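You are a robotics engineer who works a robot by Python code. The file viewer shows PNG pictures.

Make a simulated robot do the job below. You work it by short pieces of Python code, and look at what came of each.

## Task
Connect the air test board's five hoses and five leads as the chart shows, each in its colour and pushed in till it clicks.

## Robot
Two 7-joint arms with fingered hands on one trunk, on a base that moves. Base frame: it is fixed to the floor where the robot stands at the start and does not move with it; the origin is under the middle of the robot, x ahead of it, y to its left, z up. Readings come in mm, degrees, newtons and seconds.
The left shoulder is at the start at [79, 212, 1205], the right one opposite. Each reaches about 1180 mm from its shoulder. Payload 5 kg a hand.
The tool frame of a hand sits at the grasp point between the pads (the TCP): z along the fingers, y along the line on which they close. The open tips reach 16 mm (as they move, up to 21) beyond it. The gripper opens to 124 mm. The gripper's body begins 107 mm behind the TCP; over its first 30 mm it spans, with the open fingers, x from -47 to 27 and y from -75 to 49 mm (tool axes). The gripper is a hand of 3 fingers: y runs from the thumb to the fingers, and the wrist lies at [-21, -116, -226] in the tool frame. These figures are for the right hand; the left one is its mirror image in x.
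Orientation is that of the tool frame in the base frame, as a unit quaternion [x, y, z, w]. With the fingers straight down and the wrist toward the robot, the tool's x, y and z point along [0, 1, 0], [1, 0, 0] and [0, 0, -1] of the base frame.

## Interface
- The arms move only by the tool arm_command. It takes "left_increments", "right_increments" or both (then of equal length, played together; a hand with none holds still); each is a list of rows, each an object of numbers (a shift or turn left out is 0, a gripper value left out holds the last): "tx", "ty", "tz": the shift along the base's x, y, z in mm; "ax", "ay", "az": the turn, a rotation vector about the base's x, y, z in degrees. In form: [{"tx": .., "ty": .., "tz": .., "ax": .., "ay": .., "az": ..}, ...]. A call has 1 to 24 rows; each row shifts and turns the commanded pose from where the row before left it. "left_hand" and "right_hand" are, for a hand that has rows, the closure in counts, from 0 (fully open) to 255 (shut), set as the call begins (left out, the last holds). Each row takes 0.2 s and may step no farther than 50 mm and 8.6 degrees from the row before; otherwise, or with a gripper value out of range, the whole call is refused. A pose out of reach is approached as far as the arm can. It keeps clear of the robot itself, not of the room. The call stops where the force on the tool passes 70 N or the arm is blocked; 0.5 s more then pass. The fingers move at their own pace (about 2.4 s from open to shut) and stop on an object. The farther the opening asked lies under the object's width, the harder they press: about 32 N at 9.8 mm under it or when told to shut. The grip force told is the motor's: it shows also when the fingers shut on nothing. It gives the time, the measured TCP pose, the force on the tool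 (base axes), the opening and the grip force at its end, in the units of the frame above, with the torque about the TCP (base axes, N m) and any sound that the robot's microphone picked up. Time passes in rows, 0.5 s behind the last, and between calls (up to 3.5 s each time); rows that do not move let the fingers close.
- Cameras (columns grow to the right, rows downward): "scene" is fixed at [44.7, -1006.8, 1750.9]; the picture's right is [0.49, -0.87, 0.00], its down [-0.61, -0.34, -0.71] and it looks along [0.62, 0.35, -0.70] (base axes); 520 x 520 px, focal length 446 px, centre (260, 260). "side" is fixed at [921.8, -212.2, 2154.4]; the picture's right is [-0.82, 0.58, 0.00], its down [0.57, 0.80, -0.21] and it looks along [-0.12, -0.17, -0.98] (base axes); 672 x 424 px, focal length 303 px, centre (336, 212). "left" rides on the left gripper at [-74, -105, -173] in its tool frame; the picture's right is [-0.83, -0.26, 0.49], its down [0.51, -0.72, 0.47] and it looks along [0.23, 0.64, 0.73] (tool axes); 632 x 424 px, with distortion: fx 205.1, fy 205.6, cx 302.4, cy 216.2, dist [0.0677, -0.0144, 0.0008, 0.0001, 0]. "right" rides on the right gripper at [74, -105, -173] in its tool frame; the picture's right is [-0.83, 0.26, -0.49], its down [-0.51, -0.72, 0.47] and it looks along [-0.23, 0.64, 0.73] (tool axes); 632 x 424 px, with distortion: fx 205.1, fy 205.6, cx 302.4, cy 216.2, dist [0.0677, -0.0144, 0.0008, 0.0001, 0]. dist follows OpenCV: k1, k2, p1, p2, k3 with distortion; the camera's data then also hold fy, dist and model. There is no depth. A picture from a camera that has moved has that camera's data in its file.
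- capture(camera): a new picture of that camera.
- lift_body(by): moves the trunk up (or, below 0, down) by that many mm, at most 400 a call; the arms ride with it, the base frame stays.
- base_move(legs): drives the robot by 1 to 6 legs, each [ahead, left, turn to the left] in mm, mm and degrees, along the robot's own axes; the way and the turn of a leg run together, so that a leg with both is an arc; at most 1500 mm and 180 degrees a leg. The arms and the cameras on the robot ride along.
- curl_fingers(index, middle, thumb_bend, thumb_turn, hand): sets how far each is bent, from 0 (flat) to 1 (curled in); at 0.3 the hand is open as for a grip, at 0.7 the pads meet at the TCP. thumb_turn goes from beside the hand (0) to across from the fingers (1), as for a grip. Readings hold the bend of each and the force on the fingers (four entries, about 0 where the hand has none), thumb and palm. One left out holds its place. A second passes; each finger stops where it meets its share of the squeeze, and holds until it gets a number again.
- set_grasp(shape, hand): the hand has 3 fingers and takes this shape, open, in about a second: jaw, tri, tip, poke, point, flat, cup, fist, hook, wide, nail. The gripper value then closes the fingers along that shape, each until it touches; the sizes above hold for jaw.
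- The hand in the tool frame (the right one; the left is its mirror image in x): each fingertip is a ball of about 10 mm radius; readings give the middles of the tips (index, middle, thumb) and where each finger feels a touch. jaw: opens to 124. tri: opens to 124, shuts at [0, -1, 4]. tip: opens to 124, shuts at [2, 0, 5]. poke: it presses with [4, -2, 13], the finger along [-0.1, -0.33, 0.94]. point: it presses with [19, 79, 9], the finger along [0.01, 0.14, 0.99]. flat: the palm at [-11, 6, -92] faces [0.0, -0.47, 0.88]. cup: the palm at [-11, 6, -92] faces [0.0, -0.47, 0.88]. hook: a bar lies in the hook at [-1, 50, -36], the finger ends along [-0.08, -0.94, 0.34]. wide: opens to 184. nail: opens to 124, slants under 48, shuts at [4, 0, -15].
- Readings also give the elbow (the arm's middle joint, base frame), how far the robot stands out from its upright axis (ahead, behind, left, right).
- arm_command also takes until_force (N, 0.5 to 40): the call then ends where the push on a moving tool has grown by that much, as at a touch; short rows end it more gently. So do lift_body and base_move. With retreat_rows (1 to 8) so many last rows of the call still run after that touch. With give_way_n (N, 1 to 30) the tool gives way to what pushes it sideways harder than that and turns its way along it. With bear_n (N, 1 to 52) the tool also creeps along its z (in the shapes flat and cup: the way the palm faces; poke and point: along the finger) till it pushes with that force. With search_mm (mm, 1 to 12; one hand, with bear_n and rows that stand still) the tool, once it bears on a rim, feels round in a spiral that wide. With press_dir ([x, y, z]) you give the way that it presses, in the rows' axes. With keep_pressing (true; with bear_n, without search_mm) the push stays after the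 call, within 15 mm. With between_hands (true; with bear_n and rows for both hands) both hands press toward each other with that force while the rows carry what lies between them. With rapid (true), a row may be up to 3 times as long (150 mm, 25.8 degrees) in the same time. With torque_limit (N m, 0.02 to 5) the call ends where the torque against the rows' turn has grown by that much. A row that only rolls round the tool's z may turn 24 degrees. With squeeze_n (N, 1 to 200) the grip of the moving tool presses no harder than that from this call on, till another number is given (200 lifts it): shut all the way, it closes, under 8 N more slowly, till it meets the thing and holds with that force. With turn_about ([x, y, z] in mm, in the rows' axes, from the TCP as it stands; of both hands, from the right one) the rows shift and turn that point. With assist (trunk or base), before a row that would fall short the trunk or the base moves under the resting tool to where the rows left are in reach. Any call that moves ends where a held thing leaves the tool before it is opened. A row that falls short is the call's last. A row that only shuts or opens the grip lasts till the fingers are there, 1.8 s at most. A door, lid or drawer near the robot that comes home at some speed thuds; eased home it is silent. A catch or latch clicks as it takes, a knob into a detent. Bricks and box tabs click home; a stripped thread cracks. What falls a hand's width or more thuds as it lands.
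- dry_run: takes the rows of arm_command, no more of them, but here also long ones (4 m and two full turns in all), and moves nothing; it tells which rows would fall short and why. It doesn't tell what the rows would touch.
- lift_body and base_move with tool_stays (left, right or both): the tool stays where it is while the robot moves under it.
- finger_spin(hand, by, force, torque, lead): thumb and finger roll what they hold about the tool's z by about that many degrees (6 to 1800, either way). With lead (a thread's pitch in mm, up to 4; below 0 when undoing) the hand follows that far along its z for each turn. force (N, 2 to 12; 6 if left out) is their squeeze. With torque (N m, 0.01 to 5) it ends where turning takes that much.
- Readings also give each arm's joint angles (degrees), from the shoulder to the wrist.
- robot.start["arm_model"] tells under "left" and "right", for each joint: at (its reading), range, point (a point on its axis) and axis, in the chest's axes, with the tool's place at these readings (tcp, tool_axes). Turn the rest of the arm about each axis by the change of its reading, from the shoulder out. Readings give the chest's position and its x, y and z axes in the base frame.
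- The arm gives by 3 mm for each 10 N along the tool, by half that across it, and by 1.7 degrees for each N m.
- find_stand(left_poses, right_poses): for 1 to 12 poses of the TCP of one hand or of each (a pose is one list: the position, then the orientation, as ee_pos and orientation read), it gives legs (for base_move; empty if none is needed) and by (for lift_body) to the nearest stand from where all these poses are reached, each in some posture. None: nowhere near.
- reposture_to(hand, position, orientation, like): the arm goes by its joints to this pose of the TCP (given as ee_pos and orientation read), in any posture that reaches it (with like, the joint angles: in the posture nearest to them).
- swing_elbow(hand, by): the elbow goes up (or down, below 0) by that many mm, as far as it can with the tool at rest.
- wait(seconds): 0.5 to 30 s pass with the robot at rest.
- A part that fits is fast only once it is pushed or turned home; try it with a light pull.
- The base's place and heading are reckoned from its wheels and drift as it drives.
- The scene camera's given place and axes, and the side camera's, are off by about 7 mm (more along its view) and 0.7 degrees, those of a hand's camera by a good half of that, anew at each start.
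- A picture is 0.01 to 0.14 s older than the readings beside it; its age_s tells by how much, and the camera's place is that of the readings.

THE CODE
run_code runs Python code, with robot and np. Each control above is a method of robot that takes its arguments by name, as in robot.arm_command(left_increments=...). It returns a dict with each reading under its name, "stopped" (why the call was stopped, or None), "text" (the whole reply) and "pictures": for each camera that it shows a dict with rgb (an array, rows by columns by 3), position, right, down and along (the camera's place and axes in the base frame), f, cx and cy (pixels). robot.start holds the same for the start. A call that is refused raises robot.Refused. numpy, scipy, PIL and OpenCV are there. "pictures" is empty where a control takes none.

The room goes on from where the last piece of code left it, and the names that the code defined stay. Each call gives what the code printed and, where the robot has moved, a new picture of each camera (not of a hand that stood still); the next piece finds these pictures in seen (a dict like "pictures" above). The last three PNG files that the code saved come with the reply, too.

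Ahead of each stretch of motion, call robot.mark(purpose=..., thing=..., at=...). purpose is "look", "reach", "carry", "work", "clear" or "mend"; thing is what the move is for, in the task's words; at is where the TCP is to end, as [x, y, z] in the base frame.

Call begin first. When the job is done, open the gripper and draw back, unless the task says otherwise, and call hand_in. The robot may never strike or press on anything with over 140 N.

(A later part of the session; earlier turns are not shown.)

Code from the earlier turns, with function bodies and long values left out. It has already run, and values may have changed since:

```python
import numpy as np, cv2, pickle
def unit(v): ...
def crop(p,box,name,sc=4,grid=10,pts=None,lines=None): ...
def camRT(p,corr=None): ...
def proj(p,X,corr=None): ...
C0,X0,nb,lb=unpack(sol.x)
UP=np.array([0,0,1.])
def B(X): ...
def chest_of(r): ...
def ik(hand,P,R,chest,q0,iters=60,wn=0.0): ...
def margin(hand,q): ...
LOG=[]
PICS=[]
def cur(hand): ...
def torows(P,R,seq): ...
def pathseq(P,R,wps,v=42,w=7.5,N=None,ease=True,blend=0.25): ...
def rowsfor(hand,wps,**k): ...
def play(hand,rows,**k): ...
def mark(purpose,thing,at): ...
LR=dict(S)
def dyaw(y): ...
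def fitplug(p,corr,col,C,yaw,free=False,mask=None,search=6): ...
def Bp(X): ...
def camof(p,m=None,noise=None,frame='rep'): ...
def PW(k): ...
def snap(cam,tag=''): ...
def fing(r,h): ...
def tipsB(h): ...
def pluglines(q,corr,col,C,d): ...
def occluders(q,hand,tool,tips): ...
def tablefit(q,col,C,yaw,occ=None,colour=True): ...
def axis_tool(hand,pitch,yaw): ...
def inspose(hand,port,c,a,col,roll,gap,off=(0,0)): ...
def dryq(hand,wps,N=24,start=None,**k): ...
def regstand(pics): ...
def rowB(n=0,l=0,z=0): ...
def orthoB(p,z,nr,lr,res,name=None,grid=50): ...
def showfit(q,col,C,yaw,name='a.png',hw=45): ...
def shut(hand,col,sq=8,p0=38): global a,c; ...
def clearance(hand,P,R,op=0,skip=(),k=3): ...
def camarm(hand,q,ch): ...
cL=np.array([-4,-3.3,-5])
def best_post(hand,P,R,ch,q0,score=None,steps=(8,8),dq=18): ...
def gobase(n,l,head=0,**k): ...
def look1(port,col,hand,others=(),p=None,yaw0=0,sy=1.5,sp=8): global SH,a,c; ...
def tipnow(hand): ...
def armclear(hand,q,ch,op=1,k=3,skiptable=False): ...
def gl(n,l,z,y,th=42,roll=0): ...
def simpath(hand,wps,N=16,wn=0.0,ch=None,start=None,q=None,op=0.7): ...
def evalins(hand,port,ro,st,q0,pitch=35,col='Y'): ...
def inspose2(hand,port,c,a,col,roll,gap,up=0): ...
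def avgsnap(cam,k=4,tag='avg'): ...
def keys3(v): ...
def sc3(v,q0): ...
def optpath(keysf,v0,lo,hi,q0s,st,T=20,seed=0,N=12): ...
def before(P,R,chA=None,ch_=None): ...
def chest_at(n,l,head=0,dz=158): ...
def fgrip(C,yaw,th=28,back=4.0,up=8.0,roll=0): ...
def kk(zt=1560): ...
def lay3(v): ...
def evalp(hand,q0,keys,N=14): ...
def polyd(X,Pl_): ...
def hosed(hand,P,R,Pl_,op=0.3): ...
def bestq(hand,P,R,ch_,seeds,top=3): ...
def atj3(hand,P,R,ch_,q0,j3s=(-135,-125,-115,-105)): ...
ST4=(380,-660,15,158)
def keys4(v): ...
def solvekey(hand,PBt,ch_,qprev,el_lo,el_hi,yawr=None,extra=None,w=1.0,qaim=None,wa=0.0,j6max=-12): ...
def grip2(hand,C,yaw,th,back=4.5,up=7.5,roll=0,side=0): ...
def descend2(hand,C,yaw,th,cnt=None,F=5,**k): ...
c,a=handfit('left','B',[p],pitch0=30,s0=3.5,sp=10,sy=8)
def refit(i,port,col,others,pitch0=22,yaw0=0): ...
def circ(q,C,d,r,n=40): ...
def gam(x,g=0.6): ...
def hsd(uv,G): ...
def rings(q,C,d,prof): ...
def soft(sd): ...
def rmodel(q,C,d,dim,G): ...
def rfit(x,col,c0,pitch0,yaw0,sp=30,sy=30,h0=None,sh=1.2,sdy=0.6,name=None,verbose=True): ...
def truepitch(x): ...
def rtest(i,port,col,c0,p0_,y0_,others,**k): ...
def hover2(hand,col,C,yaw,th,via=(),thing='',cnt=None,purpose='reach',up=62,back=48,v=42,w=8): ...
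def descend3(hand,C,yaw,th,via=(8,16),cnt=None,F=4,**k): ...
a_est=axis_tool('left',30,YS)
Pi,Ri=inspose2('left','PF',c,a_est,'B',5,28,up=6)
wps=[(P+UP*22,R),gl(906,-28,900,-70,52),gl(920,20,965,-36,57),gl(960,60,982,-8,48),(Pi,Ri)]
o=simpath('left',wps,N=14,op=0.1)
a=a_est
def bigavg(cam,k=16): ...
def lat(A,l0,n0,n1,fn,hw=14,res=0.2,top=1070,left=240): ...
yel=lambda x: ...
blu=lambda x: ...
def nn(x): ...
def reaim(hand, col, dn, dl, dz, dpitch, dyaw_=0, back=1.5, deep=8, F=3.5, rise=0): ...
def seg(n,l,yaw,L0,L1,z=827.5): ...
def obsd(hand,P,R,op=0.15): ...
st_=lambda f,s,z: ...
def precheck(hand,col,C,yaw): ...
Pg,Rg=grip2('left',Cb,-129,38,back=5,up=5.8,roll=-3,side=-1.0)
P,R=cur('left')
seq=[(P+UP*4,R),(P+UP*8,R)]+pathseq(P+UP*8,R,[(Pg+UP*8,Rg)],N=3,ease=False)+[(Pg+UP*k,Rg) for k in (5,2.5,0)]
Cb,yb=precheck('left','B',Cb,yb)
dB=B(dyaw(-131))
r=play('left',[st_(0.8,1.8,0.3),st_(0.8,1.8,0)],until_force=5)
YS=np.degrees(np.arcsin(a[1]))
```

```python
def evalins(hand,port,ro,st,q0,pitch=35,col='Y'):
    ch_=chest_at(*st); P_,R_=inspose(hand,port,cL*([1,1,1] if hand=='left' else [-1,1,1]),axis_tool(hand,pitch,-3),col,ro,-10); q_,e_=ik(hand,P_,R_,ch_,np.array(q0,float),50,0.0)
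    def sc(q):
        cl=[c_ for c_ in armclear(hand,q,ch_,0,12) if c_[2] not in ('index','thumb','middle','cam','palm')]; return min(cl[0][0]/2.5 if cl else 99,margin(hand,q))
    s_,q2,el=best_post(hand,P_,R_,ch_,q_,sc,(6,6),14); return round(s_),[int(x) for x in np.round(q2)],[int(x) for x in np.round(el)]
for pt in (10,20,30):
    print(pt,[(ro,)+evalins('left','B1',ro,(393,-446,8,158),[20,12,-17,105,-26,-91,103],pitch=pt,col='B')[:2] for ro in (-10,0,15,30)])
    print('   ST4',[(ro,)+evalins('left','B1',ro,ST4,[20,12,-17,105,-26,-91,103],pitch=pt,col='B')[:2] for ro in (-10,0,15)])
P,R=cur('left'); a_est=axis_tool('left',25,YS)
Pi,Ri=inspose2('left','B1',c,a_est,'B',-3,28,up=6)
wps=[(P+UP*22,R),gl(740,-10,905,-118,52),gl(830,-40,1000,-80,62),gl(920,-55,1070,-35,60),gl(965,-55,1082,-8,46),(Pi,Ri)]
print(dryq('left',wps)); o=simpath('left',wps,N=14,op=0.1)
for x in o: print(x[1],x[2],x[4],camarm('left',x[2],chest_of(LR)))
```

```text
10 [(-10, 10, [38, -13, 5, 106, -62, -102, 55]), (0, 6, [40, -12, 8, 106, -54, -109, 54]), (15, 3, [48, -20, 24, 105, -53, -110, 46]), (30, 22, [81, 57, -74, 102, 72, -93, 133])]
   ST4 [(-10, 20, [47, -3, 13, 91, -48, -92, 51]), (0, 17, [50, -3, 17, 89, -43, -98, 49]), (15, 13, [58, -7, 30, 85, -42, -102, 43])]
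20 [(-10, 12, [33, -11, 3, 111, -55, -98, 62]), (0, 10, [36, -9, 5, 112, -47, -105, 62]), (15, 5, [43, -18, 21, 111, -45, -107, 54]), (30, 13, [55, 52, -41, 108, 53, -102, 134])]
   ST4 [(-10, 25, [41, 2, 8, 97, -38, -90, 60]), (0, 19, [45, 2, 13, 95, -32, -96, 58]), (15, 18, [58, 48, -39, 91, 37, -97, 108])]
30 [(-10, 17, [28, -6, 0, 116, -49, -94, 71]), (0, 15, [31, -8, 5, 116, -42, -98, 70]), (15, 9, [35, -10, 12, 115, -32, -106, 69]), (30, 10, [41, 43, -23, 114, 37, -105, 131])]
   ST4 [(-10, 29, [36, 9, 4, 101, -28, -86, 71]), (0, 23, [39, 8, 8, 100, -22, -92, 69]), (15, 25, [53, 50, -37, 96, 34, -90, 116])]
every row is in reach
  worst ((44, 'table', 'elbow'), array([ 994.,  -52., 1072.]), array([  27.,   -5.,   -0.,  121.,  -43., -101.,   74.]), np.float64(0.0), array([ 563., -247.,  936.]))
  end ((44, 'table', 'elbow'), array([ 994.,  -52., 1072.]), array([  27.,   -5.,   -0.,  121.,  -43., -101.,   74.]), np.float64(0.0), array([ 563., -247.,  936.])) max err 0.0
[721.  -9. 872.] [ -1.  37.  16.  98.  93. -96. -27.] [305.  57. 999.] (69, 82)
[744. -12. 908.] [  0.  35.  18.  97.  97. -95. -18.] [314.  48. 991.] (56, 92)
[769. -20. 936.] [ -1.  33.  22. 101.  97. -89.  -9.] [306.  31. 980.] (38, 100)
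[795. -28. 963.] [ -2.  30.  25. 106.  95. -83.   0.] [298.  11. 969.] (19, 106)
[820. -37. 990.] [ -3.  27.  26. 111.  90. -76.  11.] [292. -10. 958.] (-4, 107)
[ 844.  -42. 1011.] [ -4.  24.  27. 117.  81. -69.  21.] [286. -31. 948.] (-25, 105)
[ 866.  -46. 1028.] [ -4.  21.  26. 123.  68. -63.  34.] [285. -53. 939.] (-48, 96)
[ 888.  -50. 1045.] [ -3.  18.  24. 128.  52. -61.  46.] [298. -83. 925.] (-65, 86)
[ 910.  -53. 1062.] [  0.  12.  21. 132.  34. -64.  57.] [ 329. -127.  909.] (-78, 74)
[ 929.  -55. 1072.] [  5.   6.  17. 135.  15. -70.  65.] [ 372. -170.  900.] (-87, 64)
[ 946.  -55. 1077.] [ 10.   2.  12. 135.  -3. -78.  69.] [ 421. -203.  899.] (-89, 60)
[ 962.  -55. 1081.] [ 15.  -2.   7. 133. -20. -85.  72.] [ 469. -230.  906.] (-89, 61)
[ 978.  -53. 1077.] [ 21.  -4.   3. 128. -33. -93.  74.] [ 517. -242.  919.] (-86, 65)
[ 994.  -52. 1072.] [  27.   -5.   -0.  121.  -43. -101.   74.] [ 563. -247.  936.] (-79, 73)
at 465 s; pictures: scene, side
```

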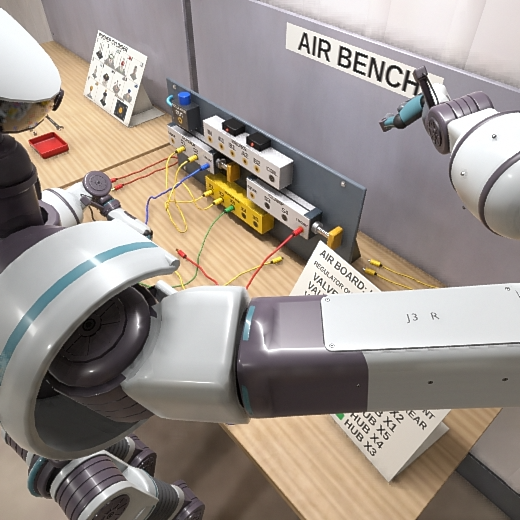

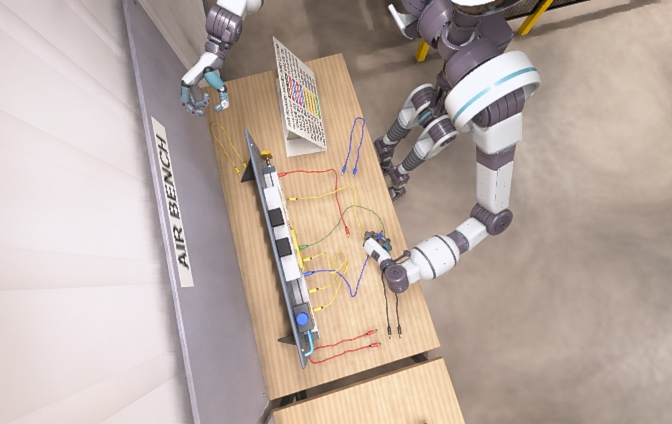

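```python
Pi,Ri=inspose2('left','B1',c,a_est,'B',-6,28,up=6); wps[-1]=(Pi,Ri)
mark('carry','blue hose to VALVE B1',Pi)
rows=[rowB(0,0,0),rowB(0,0,2),rowB(0,0,6)]+torows(P+UP*8,R,pathseq(P+UP*8,R,wps,v=24,w=6.5)); print(len(rows))
r=play('left',rows,left_hand=255,squeeze_n=24); fing(r,'left')
a=a_est; e=look1('B1','B','left',('IN','A1','A2','B2','CR'),p=avgsnap('left',3,'B1'),yaw0=YS,sy=1.3,sp=14)
pS=bigavg('side',8); orthoB(pS,1081,(960,1070),(-130,80),0.2,'a.png',50)
```

```text
29
stopped: None | t 472.1
  left B [1006.08  -53.56 1071.  ] F [ 0.16  1.02 -0.6 ] open 4.0 grip 10.9 q [28.3, 12.3, -13.1, 120.1, -33.3, -111.0, 89.3] el [ 566. -115.  949.]
   ['left_touch: [[-0.6, 5.5, -5.9], -, [1.3, -9.8, -6.3]]', "left joints allow a turn about the tool's z of: [330.0, -50.0]"]
  tips [[-6.3, 11.0, -13.6], [11.3, -2.9, -71.9], [-3.9, -16.7, -16.3]] ff [10.7, 0.1, 0.1, 0.0, 10.8, 0.1] bend [0.74, 1.0, 0.5, 1.0] mom [0. 0. 0.]
in hand: centre [-2.67 -3.25 -6.5 ] pitch -0.7 yaw -3.7 along -2.5 dy -0.56 h 8.4 (prior 6.8) score 337
  board shift [-0.6   0.2  -1.06] {'B1': [0.0, 0.1], 'IN': [-0.3, -0.2], 'A1': [-0.2, -0.3], 'A2': [0.1, 0.1], 'B2': [0.1, -0.4], 'CR': [-0.1, 0.0]}
  touch mid [ 0.35 -2.15 -6.1 ] tip - port [-32.23  -0.65  12.08] aim left -1.5 up 31.6 ray [ 0.19  0.61 -0.77]
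at 472 s; pictures: scene, left, side, fit.png, a.png
```

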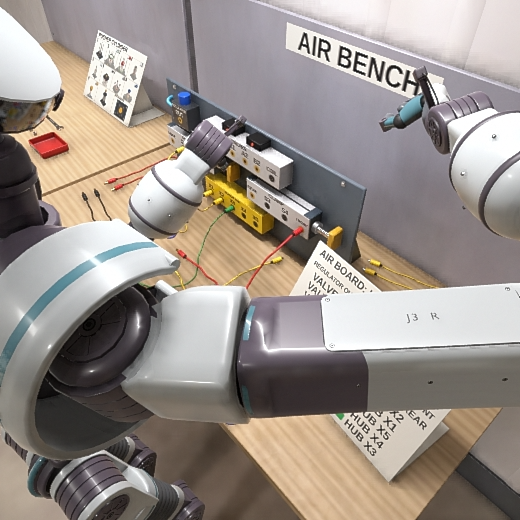

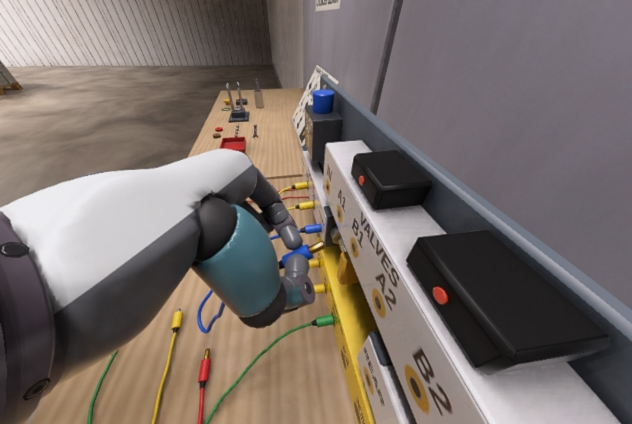

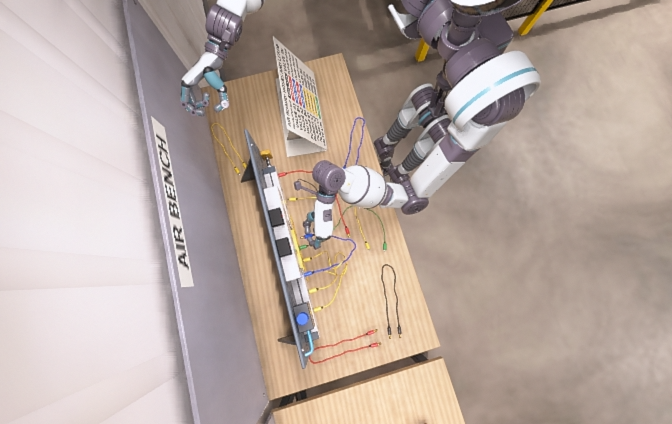

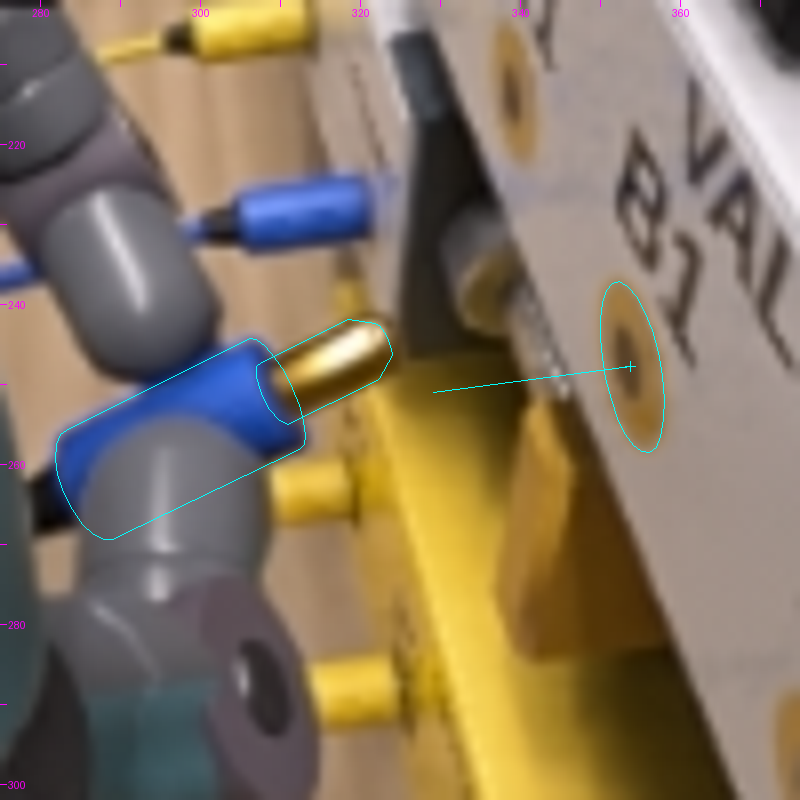

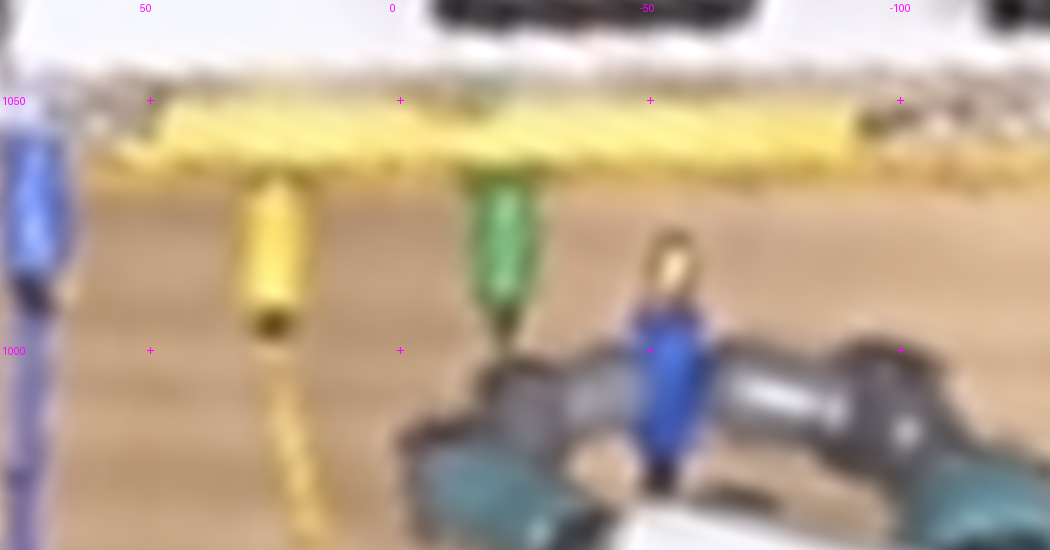

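```python
ps=snap('scene','s'); crop(ps,(0,330,330,520),'a.png',4)
crop(pS,(300,0,560,230),'b.png',4)
print(robot.start['text'][:1500])
for i in range(0,len(LOG)):
    if 'stands out' in LOG[i] and i<8: print(LOG[i]['stands out'])
```

```text
clock: 0.0
left_ee_pos: [772.6, 41.9, 1198.2]
left_orientation: [0.707, 0.707, -0.001, 0.0]
left_force: [0.1, 0.7, 0.1]
left_moment: [0.02, 0.03, 0.02]
left_opening: 123.6
left_grip_force: 0.1
left_shape: jaw
left_bend: [0.3, 0.3, 0.3, 0.97]
left_finger forces: [0.0, 0.1, 0.1, 0.0, 0.0, 0.1]
left_fingertips: [[-9.2, 70.6, 3.7], [16.0, 70.9, 4.6], [0.2, -71.6, 1.3]]
left_joint angles: [105.5, 20.8, -42.1, 102.0, 43.8, -115.2, 49.4]
left_elbow: [525.9, 356.9, 1118.7]
right_ee_pos: [405.7, -443.7, 1297.1]
right_orientation: [0.707, 0.708, 0.0, 0.0]
right_force: [-0.1, 0.1, -0.4]
right_moment: [0.0, 0.0, 0.01]
right_opening: 123.5
right_grip_force: 0.0
right_shape: jaw
right_bend: [0.3, 0.3, 0.3, 0.97]
right_finger forces: [0.0, 0.1, 0.1, 0.0, 0.1, 0.1]
right_fingertips: [[8.9, 70.4, 4.0], [-16.0, 72.1, 4.2], [0.3, -71.7, 2.0]]
right_joint angles: [20.4, 85.4, 66.8, 129.6, 100.8, -107.6, 37.4]
right_elbow: [93.8, -692.3, 1197.1]
trunk travel left (down, up): [-400.0, 163.0]
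robot x, y, heading: [2.1, -0.7, -0.0]
stands out: [868.0, 271.0, 448.0, 773.0]
chest position: [61.8, 0.3, 1215.2]
chest axes: [[0.8687, 0.0, -0.4954], [0.0, 1.0, 0.0], [0.4954, 0.0, 0.8687]]
[544.0, 271.0, 770.0, 773.0]
[544.0, 272.0, 770.0, 773.0]
[544.0, 271.0, 770.0, 773.0]
[621.0, 271.0, 770.0, 730.0]
[596.0, 271.0, 770.0, 683.0]
[596.0, 271.0, 770.0, 679.0]
[596.0, 271.0, 770.0, 680.0]
[596.0, 271.0, 770.0, 681.0]
at 472 s; pictures: a.png, b.png
```

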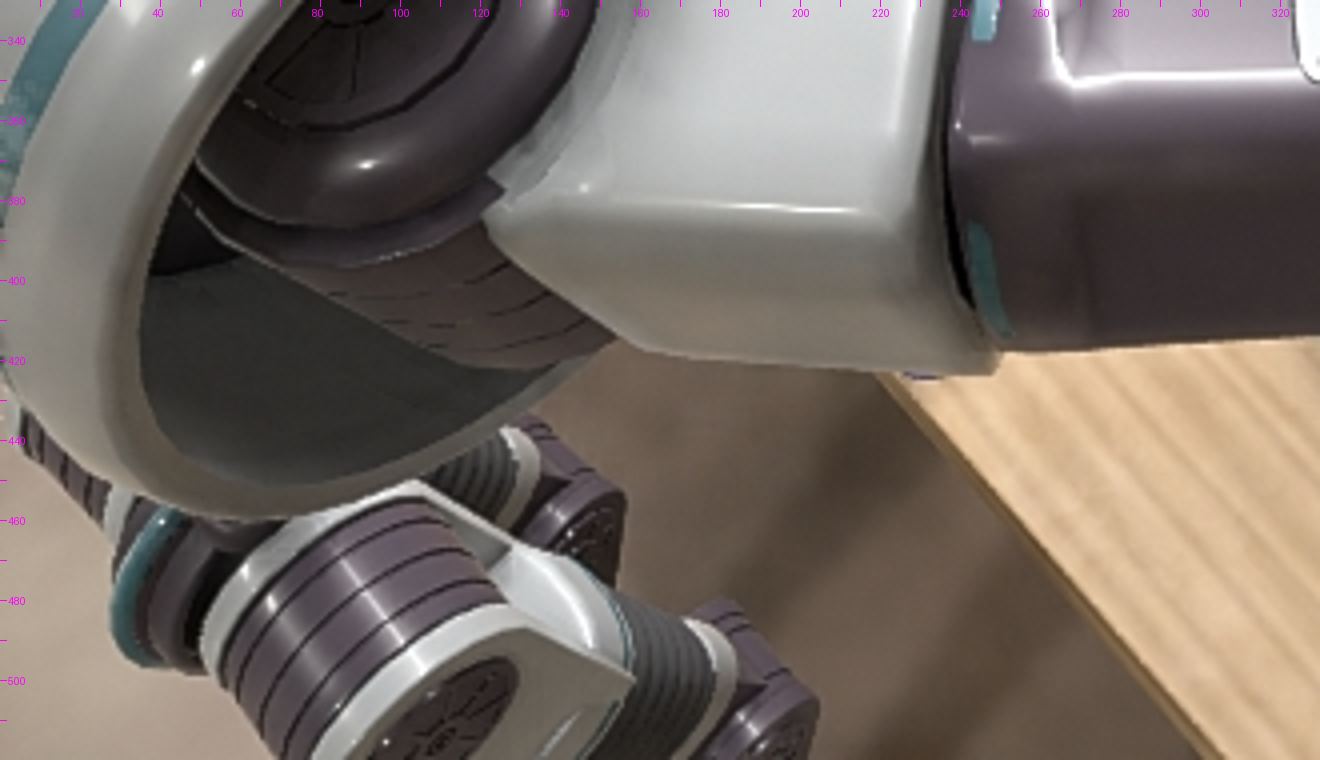

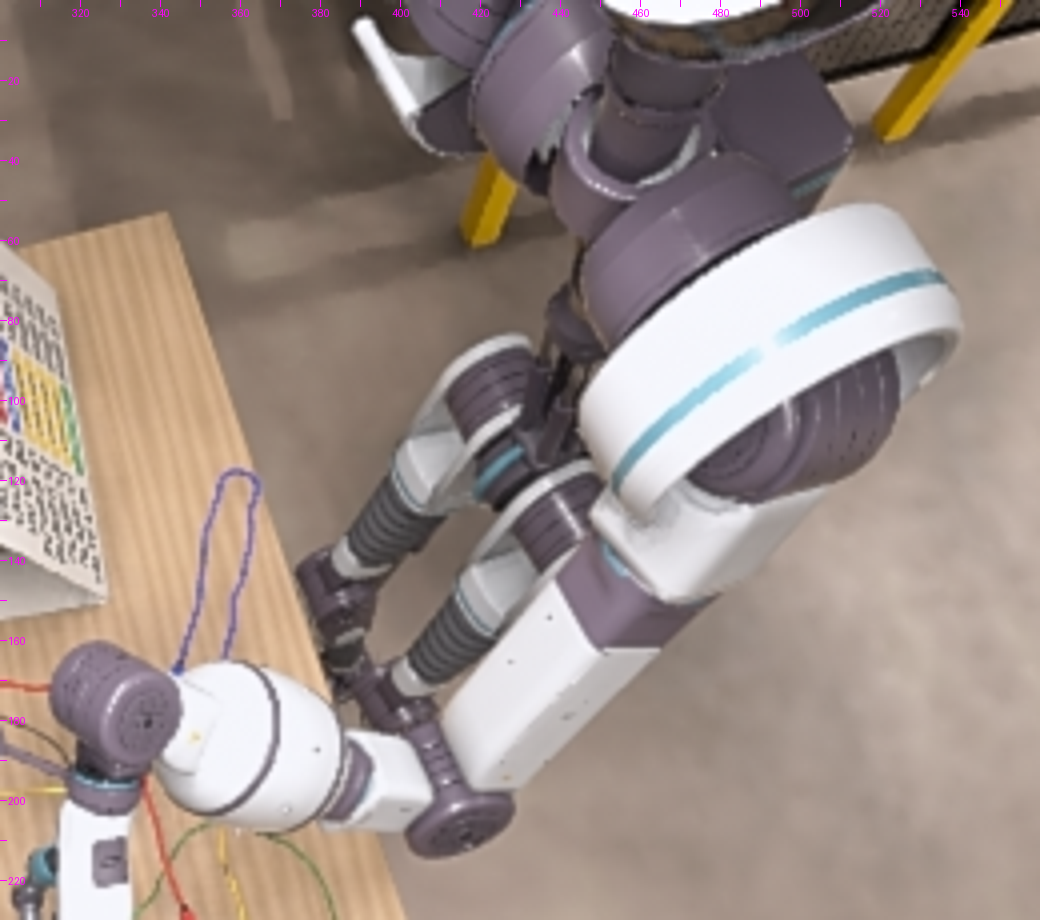

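```python
mark('carry','blue hose to VALVE B1',PW('B1')-nb*20)
r=gobase(380,-660,15,tool_stays='left'); fing(r,'left')
pl=avgsnap('left',3,'st6'); pr=snap('right','st6'); regstand([pl,pr]); print(Bp(cur('left')[0]))
e=look1('B1','B','left',('IN','A1','A2','B2','CR'),p=pl,yaw0=YS,sy=1.3,sp=14)
```

```text
stopped: None | t 477.5
  right B [1167.43 -584.24 1307.6 ] F [0.17 0.7  0.  ] open 28.1 grip 0.1 q [113.8, 56.7, -106.4, 103.9, 79.0, -20.4, 81.1] el [  823. -1161.  1446.]
  left B [1009.09  -59.38 1069.5 ] F [-0.86  0.32 -0.4 ] open 4.1 grip 10.7 q [34.0, 19.3, -3.5, 105.5, -18.2, -95.1, 83.6] el [ 528. -248.  986.]
   ['left_touch: [[0.8, 4.4, -5.5], -, [0.4, -9.8, -6.5]]']
base at [ 378.03 -660.36    0.  ] -5.2
  tips [[-6.3, 11.0, -13.6], [11.9, -3.2, -70.9], [-3.0, -17.1, -15.6]] ff [10.7, 0.0, 0.1, 0.0, 11.1, 0.0] bend [0.74, 1.0, 0.5, 1.0] mom [-0.01 -0.05  0.  ]
stand [-20.54 -13.37   4.15] rms px 0.4714850898033581 [6, 0]
[ 995.95  -51.08 1069.5 ]
in hand: centre [-1.95 -3.31 -6.36] pitch 1.3 yaw -4.9 along -2.5 dy -0.48 h 8.3 (prior 6.8) score 388
  board shift [ 0.56  0.28 -1.96] {'B1': [0.0, 0.2], 'IN': [-0.4, -0.3], 'A1': [-0.4, -0.2], 'A2': [0.2, -0.0], 'B2': [0.3, -0.6], 'CR': [-0.2, -0.1]}
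  touch mid [ 0.6 -2.7 -6. ] tip - port [-30.94  -1.59   9.95] aim left -2.1 up 29.2 ray [ 0.18  0.6  -0.78]
at 478 s; pictures: scene, right, left, side, fit.png
```

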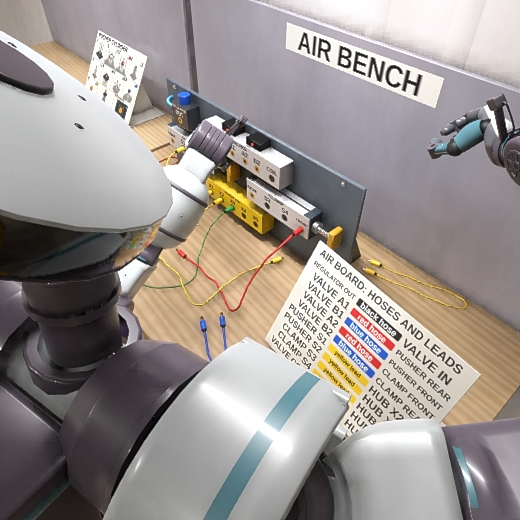

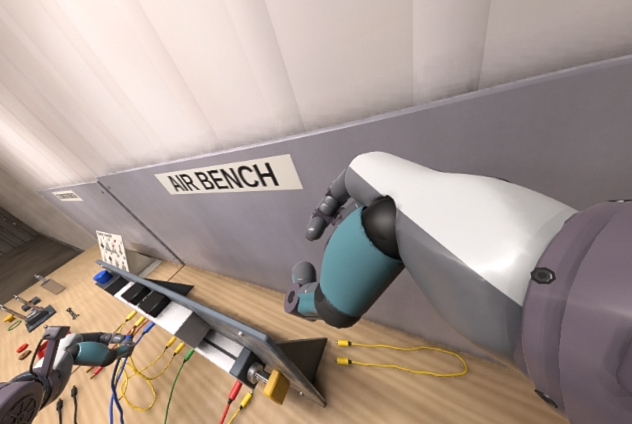

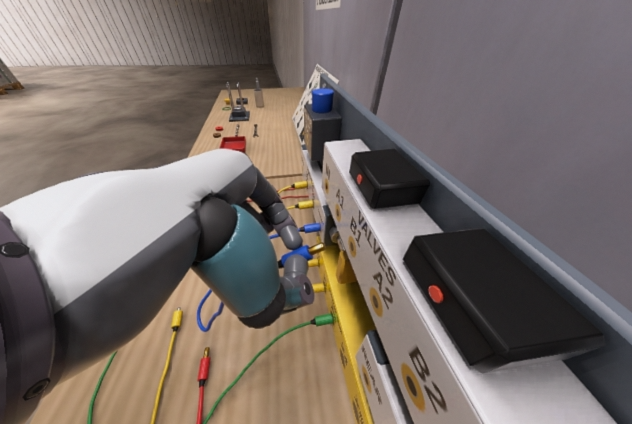

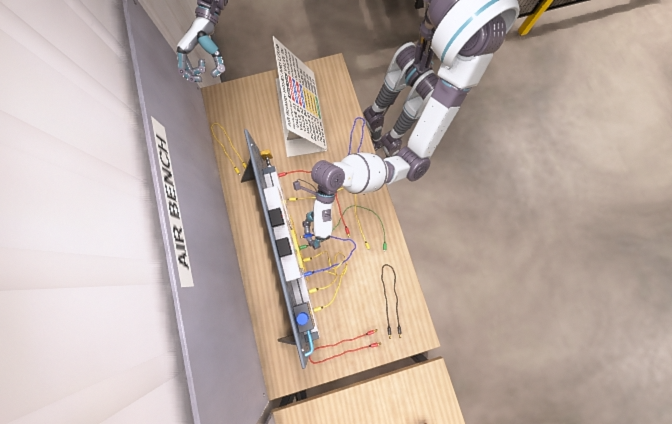

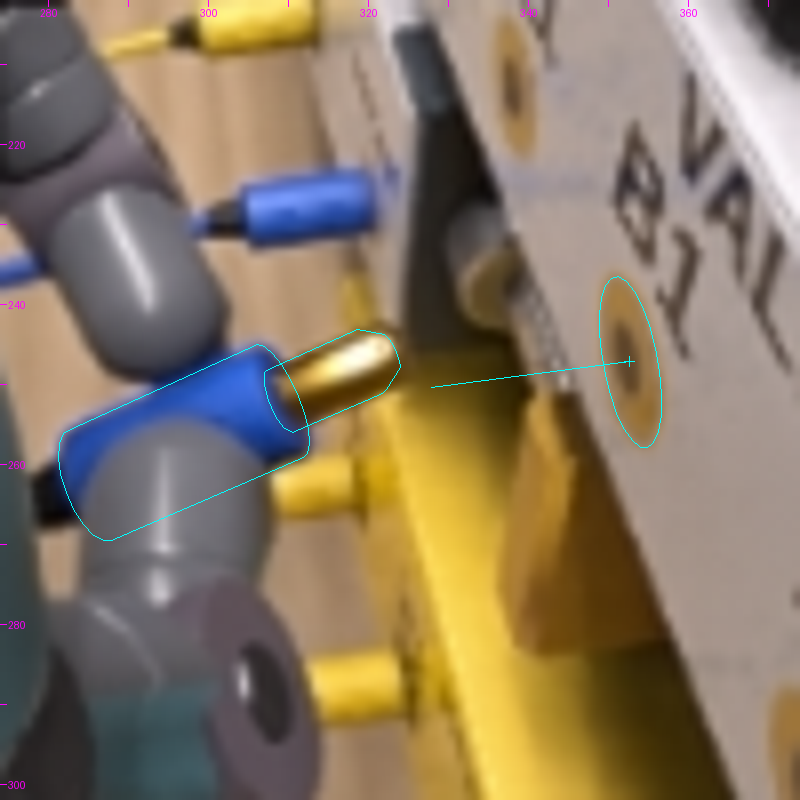

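```python
CF_={'Y':lambda x:(x[...,0]+x[...,1])/2-x[...,2],'B':lambda x:x[...,2]-x[...,0],'R':lambda x:x[...,0]-x[...,1],'G':lambda x:x[...,1]-(x[...,0]+x[...,2])/2,'K':lambda x:-x.mean(-1)}
def latmeas(p,col,C,d,ss=(-8,-2.7,2.7,8),hw=15,show=None):
    q=camof(p); cam=camRT(q)[1]; v=unit(C-cam); u=unit(np.cross(v,d)); u=u*np.sign(u@lb if abs(u@lb)>abs(u@UP) else u@UP)
    ts=np.arange(-hw,hw+.01,0.25); out=[]; img=p['rgb'].astype(np.float32)
    for s in ss:
        X=C+(s+np.linspace(-2.7,2.7,7))[:,None,None]*d+ts[None,:,None]*u; uv=proj(q,X).astype(np.float32)-0.5
        pr=CF_[col](cv2.remap(img,uv[...,0],uv[...,1],cv2.INTER_CUBIC)).mean(0); pr=pr-np.linspace(pr[:10].mean(),pr[-10:].mean(),len(pr)); w=np.clip(pr-0.3*pr.max(),0,None); out.append((w*ts).sum()/w.sum())
    out=np.array(out); k=np.polyfit(ss,out,1); return u,k[1],np.degrees(k[0]),out
pS=bigavg('side',12)
for k,col in (('X3','G'),('X2','Y'),('X1','Y'),('PF','B'),('S2','Y'),('CF','R')):
    u,o,sl,out=latmeas(pS,col,PW(k)-14*nb,nb); print(k,B(u),'%.2f %.1f'%(o,sl),np.round(out,1))
P,R=cur('left'); u,o,sl,out=latmeas(pS,'B',P+R@c-SH,R@a); print('held',B(u),'%.2f %.1f'%(o,sl),np.round(out,1))
crop(camof(pr),(90,320,170,380),'a.png',10,lines=pluglines(camof(pr),None,'B',P+R@c-SH,R@a)+[circ(camof(pr),PW('B1'),nb,10.5)])
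```

```text
X3 [-0.    0.99 -0.12] 0.18 0.0 [0.2 0.1 0.2 0.2]
X2 [ 0.    1.   -0.08] -0.15 -0.1 [-0.1 -0.2 -0.2 -0.1]
X1 [-0.    1.   -0.03] 13.02 -4.1 [14.8 12.4 10.9 14. ]
PF [ 0.    1.   -0.03] -0.19 -0.4 [-0.  -0.3 -0.3 -0.2]
S2 [0.   1.   0.02] -0.29 3.9 [-0.9 -0.5  0.   0.2]
CF [-0.    0.93 -0.36] -0.07 -1.3 [ 0.1 -0.  -0.2 -0.2]
held [ 0.12  0.98 -0.14] -0.34 3.6 [-0.6 -0.8 -0.3  0.3]
at 478 s; pictures: a.png
```

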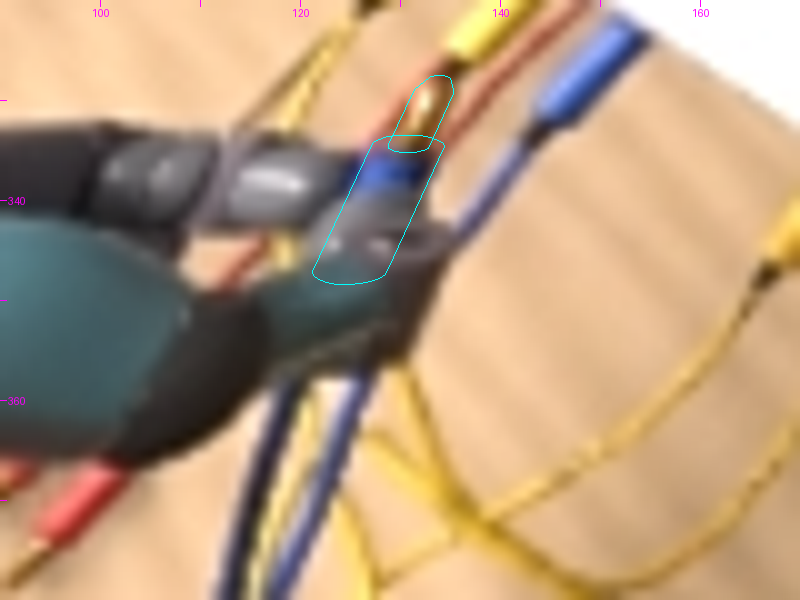

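```python
SH0=SH.copy(); Pi,Ri=inspose2('left','B1',c,a,'B',-5,12,11); Pe,Re=inspose2('left','B1',c,a,'B',-5,-9,5)
print(dryq('left',[(Pi+SH,Ri),(Pe+SH,Re)]),clearance('left',Pe,Re,0,k=4)); o=simpath('left',[(Pi+SH,Ri),(Pe+SH,Re)],N=5,op=0)
mark('work','blue hose into VALVE B1',Pe)
r=play('left',rowsfor('left',[(Pi+SH,Ri)],v=6,w=3),until_force=5); fing(r,'left')
e=look1('B1','B','left',('IN','A1','A2','B2','CR'),p=avgsnap('left',4,'B1'),yaw0=-4.5,sy=1.3,sp=14)
pS=bigavg('side',10); P,R=cur('left'); u,o,sl,out=latmeas(pS,'B',P+R@c-SH,R@a); print('held',B(u),'%.2f %.1f'%(o,sl),np.round(out,1))
orthoB(pS,1081,(960,1070),(-130,80),0.2,'b.png',50)
pr=avgsnap('right',6,'obs'); crop(camof(pr),(110,305,170,355),'a.png',14,lines=pluglines(camof(pr),None,'B',P+R@c-SH,R@a)+[circ(camof(pr),PW('B1'),nb,10.5)])
```

```text
every row is in reach [(2.9, 'valves', 'thumb'), (12.8, 'sol', 'thumb'), (52.7, 'plate', 'thumb'), (58.4, 'clamp', 'thumb')]
  worst ((2, 'valves', 'thumb'), array([1030.,  -51., 1071.]), array([  50.,   18.,  -11.,   87.,  -20., -111.,   72.]), np.float64(0.0), array([ 614., -226., 1059.]))
  end ((2, 'valves', 'thumb'), array([1030.,  -51., 1071.]), array([  50.,   18.,  -11.,   87.,  -20., -111.,   72.]), np.float64(0.0), array([ 614., -226., 1059.])) max err 0.0
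stopped: None | t 480.1
  left B [1022.8   -56.15 1069.1 ] F [-1.04 -0.07 -0.1 ] open 4.5 grip 10.4 q [44.5, 18.8, -8.0, 94.0, -18.8, -108.7, 73.6] el [ 595. -235. 1033.]
   ['left_touch: [[-1.1, 5.0, -6.4], -, [-1.9, -10.0, -7.5]]', "left joints allow a turn about the tool's z of: [270.0, -140.0]"]
  tips [[-6.3, 11.0, -13.6], [11.9, -3.2, -70.9], [-3.0, -17.1, -15.6]] ff [10.3, 0.0, 0.0, 0.0, 11.1, 0.1] bend [0.74, 1.0, 0.5, 1.0] mom [-0.    0.01 -0.03]
in hand: centre [-2.94 -3.54 -6.25] pitch 8.7 yaw -4.3 along -0.4 dy -0.52 h 8.5 (prior 6.8) score 395
  no ports
  touch mid [-1.5  -2.5  -6.95] tip - port [-10.26  -0.48  -4.03] aim left 1.0 up 3.8 ray [-0.08  0.55 -0.83]
held [-0.01  0.99 -0.15] 2.23 -16.6 [4.4 3.6 0.7 0.2]
at 480 s; pictures: scene, left, side, fit.png, b.png, a.png
```

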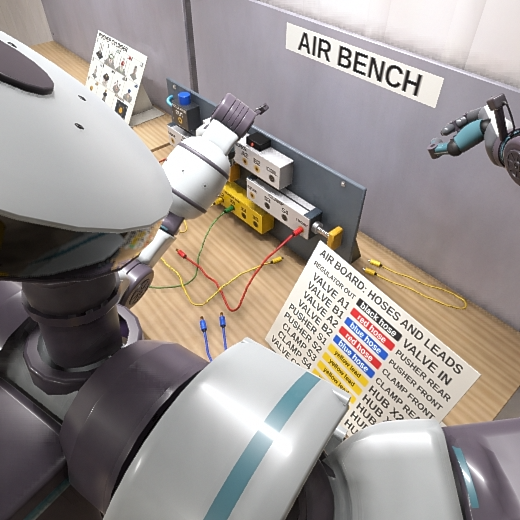

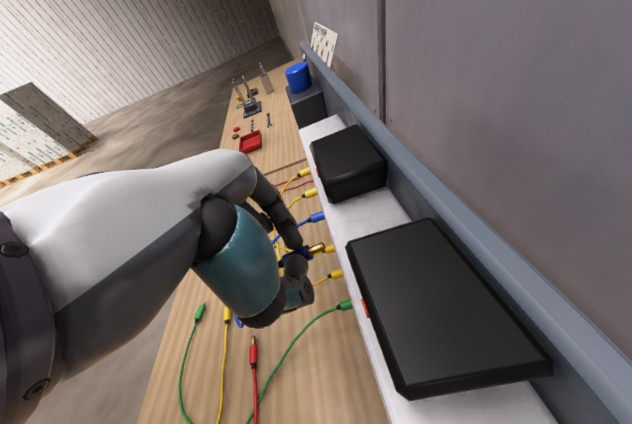

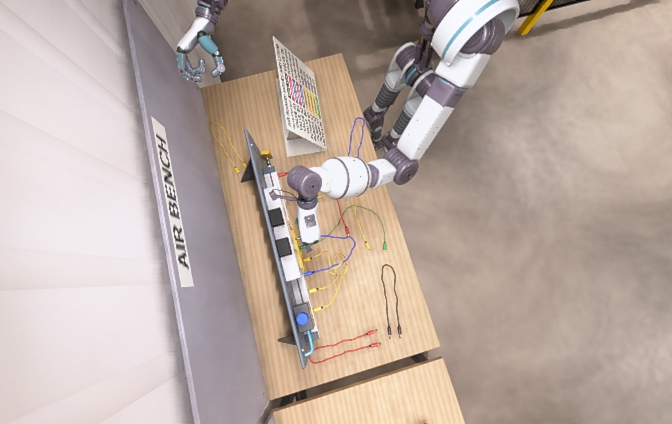

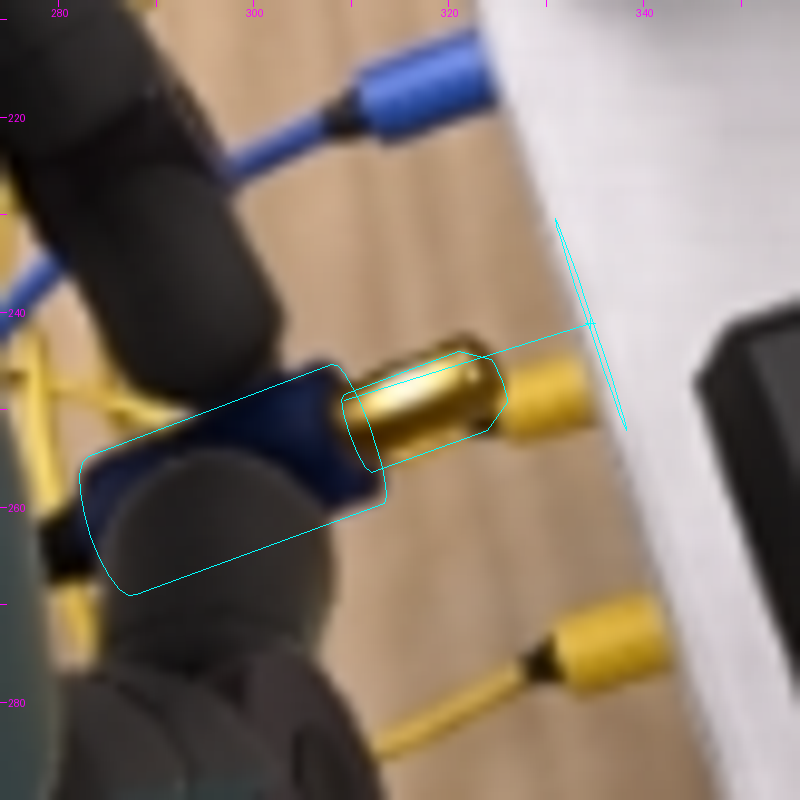

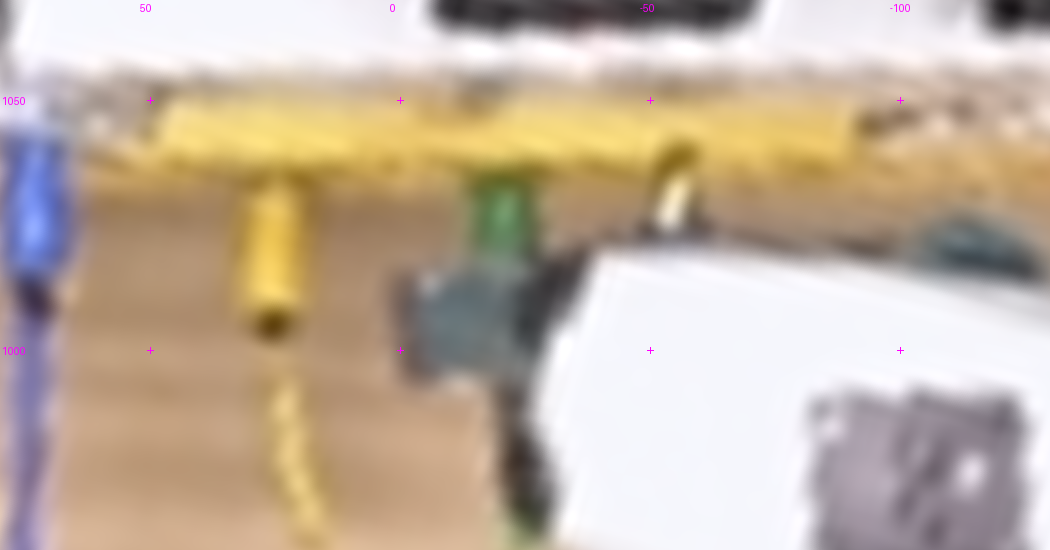

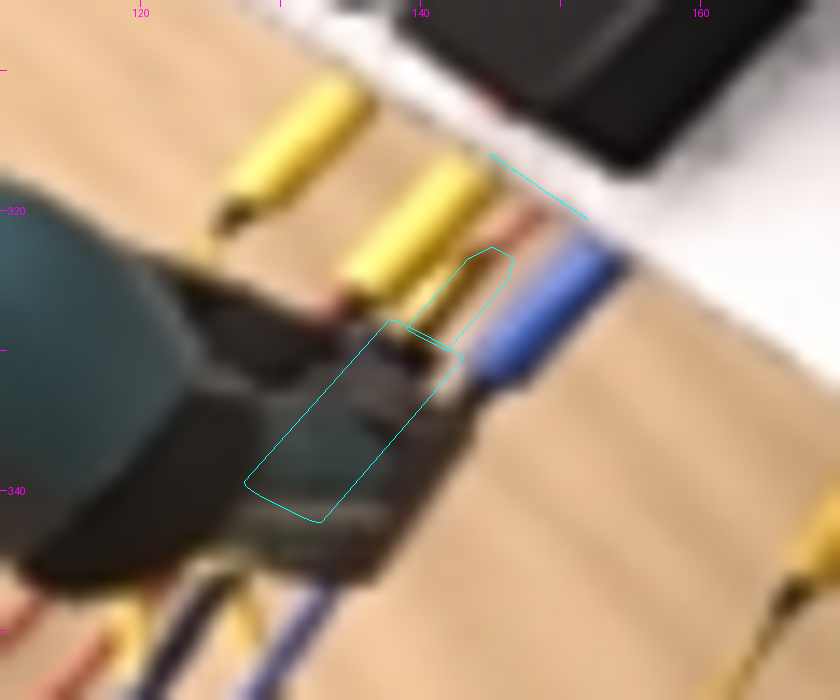

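```python
c=np.array([-1.95,-3.31,-6.36]); a=axis_tool('left',1.3,-4.9); P,R=cur('left'); pl2=[x for x in PICS if x['cam']=='left'][-1]
SH=SH0.copy(); C=P+R@c; d=R@a; tip=C+28.5*d; print('tip-port',B(tip-PW('B1')-SH),'aim',np.degrees(np.arcsin(B(d)[1:])))
PCOL={'S1':'Y','S2':'Y','X1':'Y','X2':'Y','X3':'G','X4':'Y','X5':'Y','S3':'Y','S4':'Y','PF':'B','B1':'B','CR':'B','B2':'B','CF':'R','A2':'R','A1':'R','PR':'R','IN':'K','OUT':'K','COIL':'G'}
q=camof(pl2); L=pluglines(q,None,'B',C,d)
for k in ('PF','X2','X3','S2'):
    Ck=PW(k)+SH-14*nb; u,o,sl,out=latmeas(pl2,PCOL[k],Ck,nb,ss=(-8,-4,0,3),hw=13); print('left sees',k,B(u),'%.2f'%o,np.round(out,1),'dist %.0f'%np.linalg.norm(Ck-camRT(q)[1])); L+=pluglines(q,None,PCOL[k],Ck,nb)[:1]
crop(q,(275,185,365,315),'a.png',8,lines=L)
q=camof(pr); L=pluglines(q,None,'B',C-SH,d)
for k in ('PF','S2','S1','X3'):
    Ck=PW(k)-14*nb; u,o,sl,out=latmeas(pr,PCOL[k],Ck,nb,ss=(-8,-4,0,4),hw=14); print('right sees',k,B(u),'%.2f'%o,np.round(out,1),'dist %.0f'%np.linalg.norm(Ck-camRT(q)[1])); L+=pluglines(q,None,PCOL[k],Ck,nb)[:1]
crop(q,(122,308,162,340),'b.png',24,lines=L)
u0=proj(q,tip-SH); print('right px/mm n',proj(q,tip-SH+nb)-u0,'l',proj(q,tip-SH+lb)-u0,'z',proj(q,tip-SH+UP)-u0)
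q=camof(pS); u0=proj(q,tip-SH); crop(q,(int(u0[0])-7,int(u0[1])-7,int(u0[0])+9,int(u0[1])+7),'c.png',50,lines=pluglines(q,None,'B',C-SH,d)); print('side px/mm n',proj(q,tip-SH+nb)-u0,'l',proj(q,tip-SH+lb)-u0)
```

```text
tip-port [-12.3   -1.2    1.43] aim [-0.2  11.08]
left sees PF [-0.    0.75  0.67] 1.83 [1.7 1.8 1.8 1.9] dist 354
left sees X2 [0.   0.9  0.43] 1.72 [1.6 1.7 1.7 1.8] dist 404
left sees X3 [-0.    0.95  0.31] 0.89 [0.6 0.7 0.9 1. ] dist 384
left sees S2 [-0.    0.66  0.75] 1.16 [0.7 0.7 1.1 1.5] dist 400
right sees PF [0.   0.53 0.85] 1.84 [1.7 1.8 1.9 1.9] dist 897
right sees S2 [0.   0.5  0.87] 0.36 [-0.6 -0.5  0.3  1.1] dist 953
right sees S1 [0.   0.47 0.88] 0.80 [0.3 0.4 0.7 1.2] dist 1014
right sees X3 [-0.    0.67  0.74] 1.53 [1.1 1.3 1.5 1.8] dist 866
right px/mm n [ 0.38 -0.39] l [-0.17 -0.12] z [-0.29 -0.19]
side px/mm n [-0.27  0.08] l [0.07 0.27]
at 480 s; pictures: a.png, b.png, c.png
```

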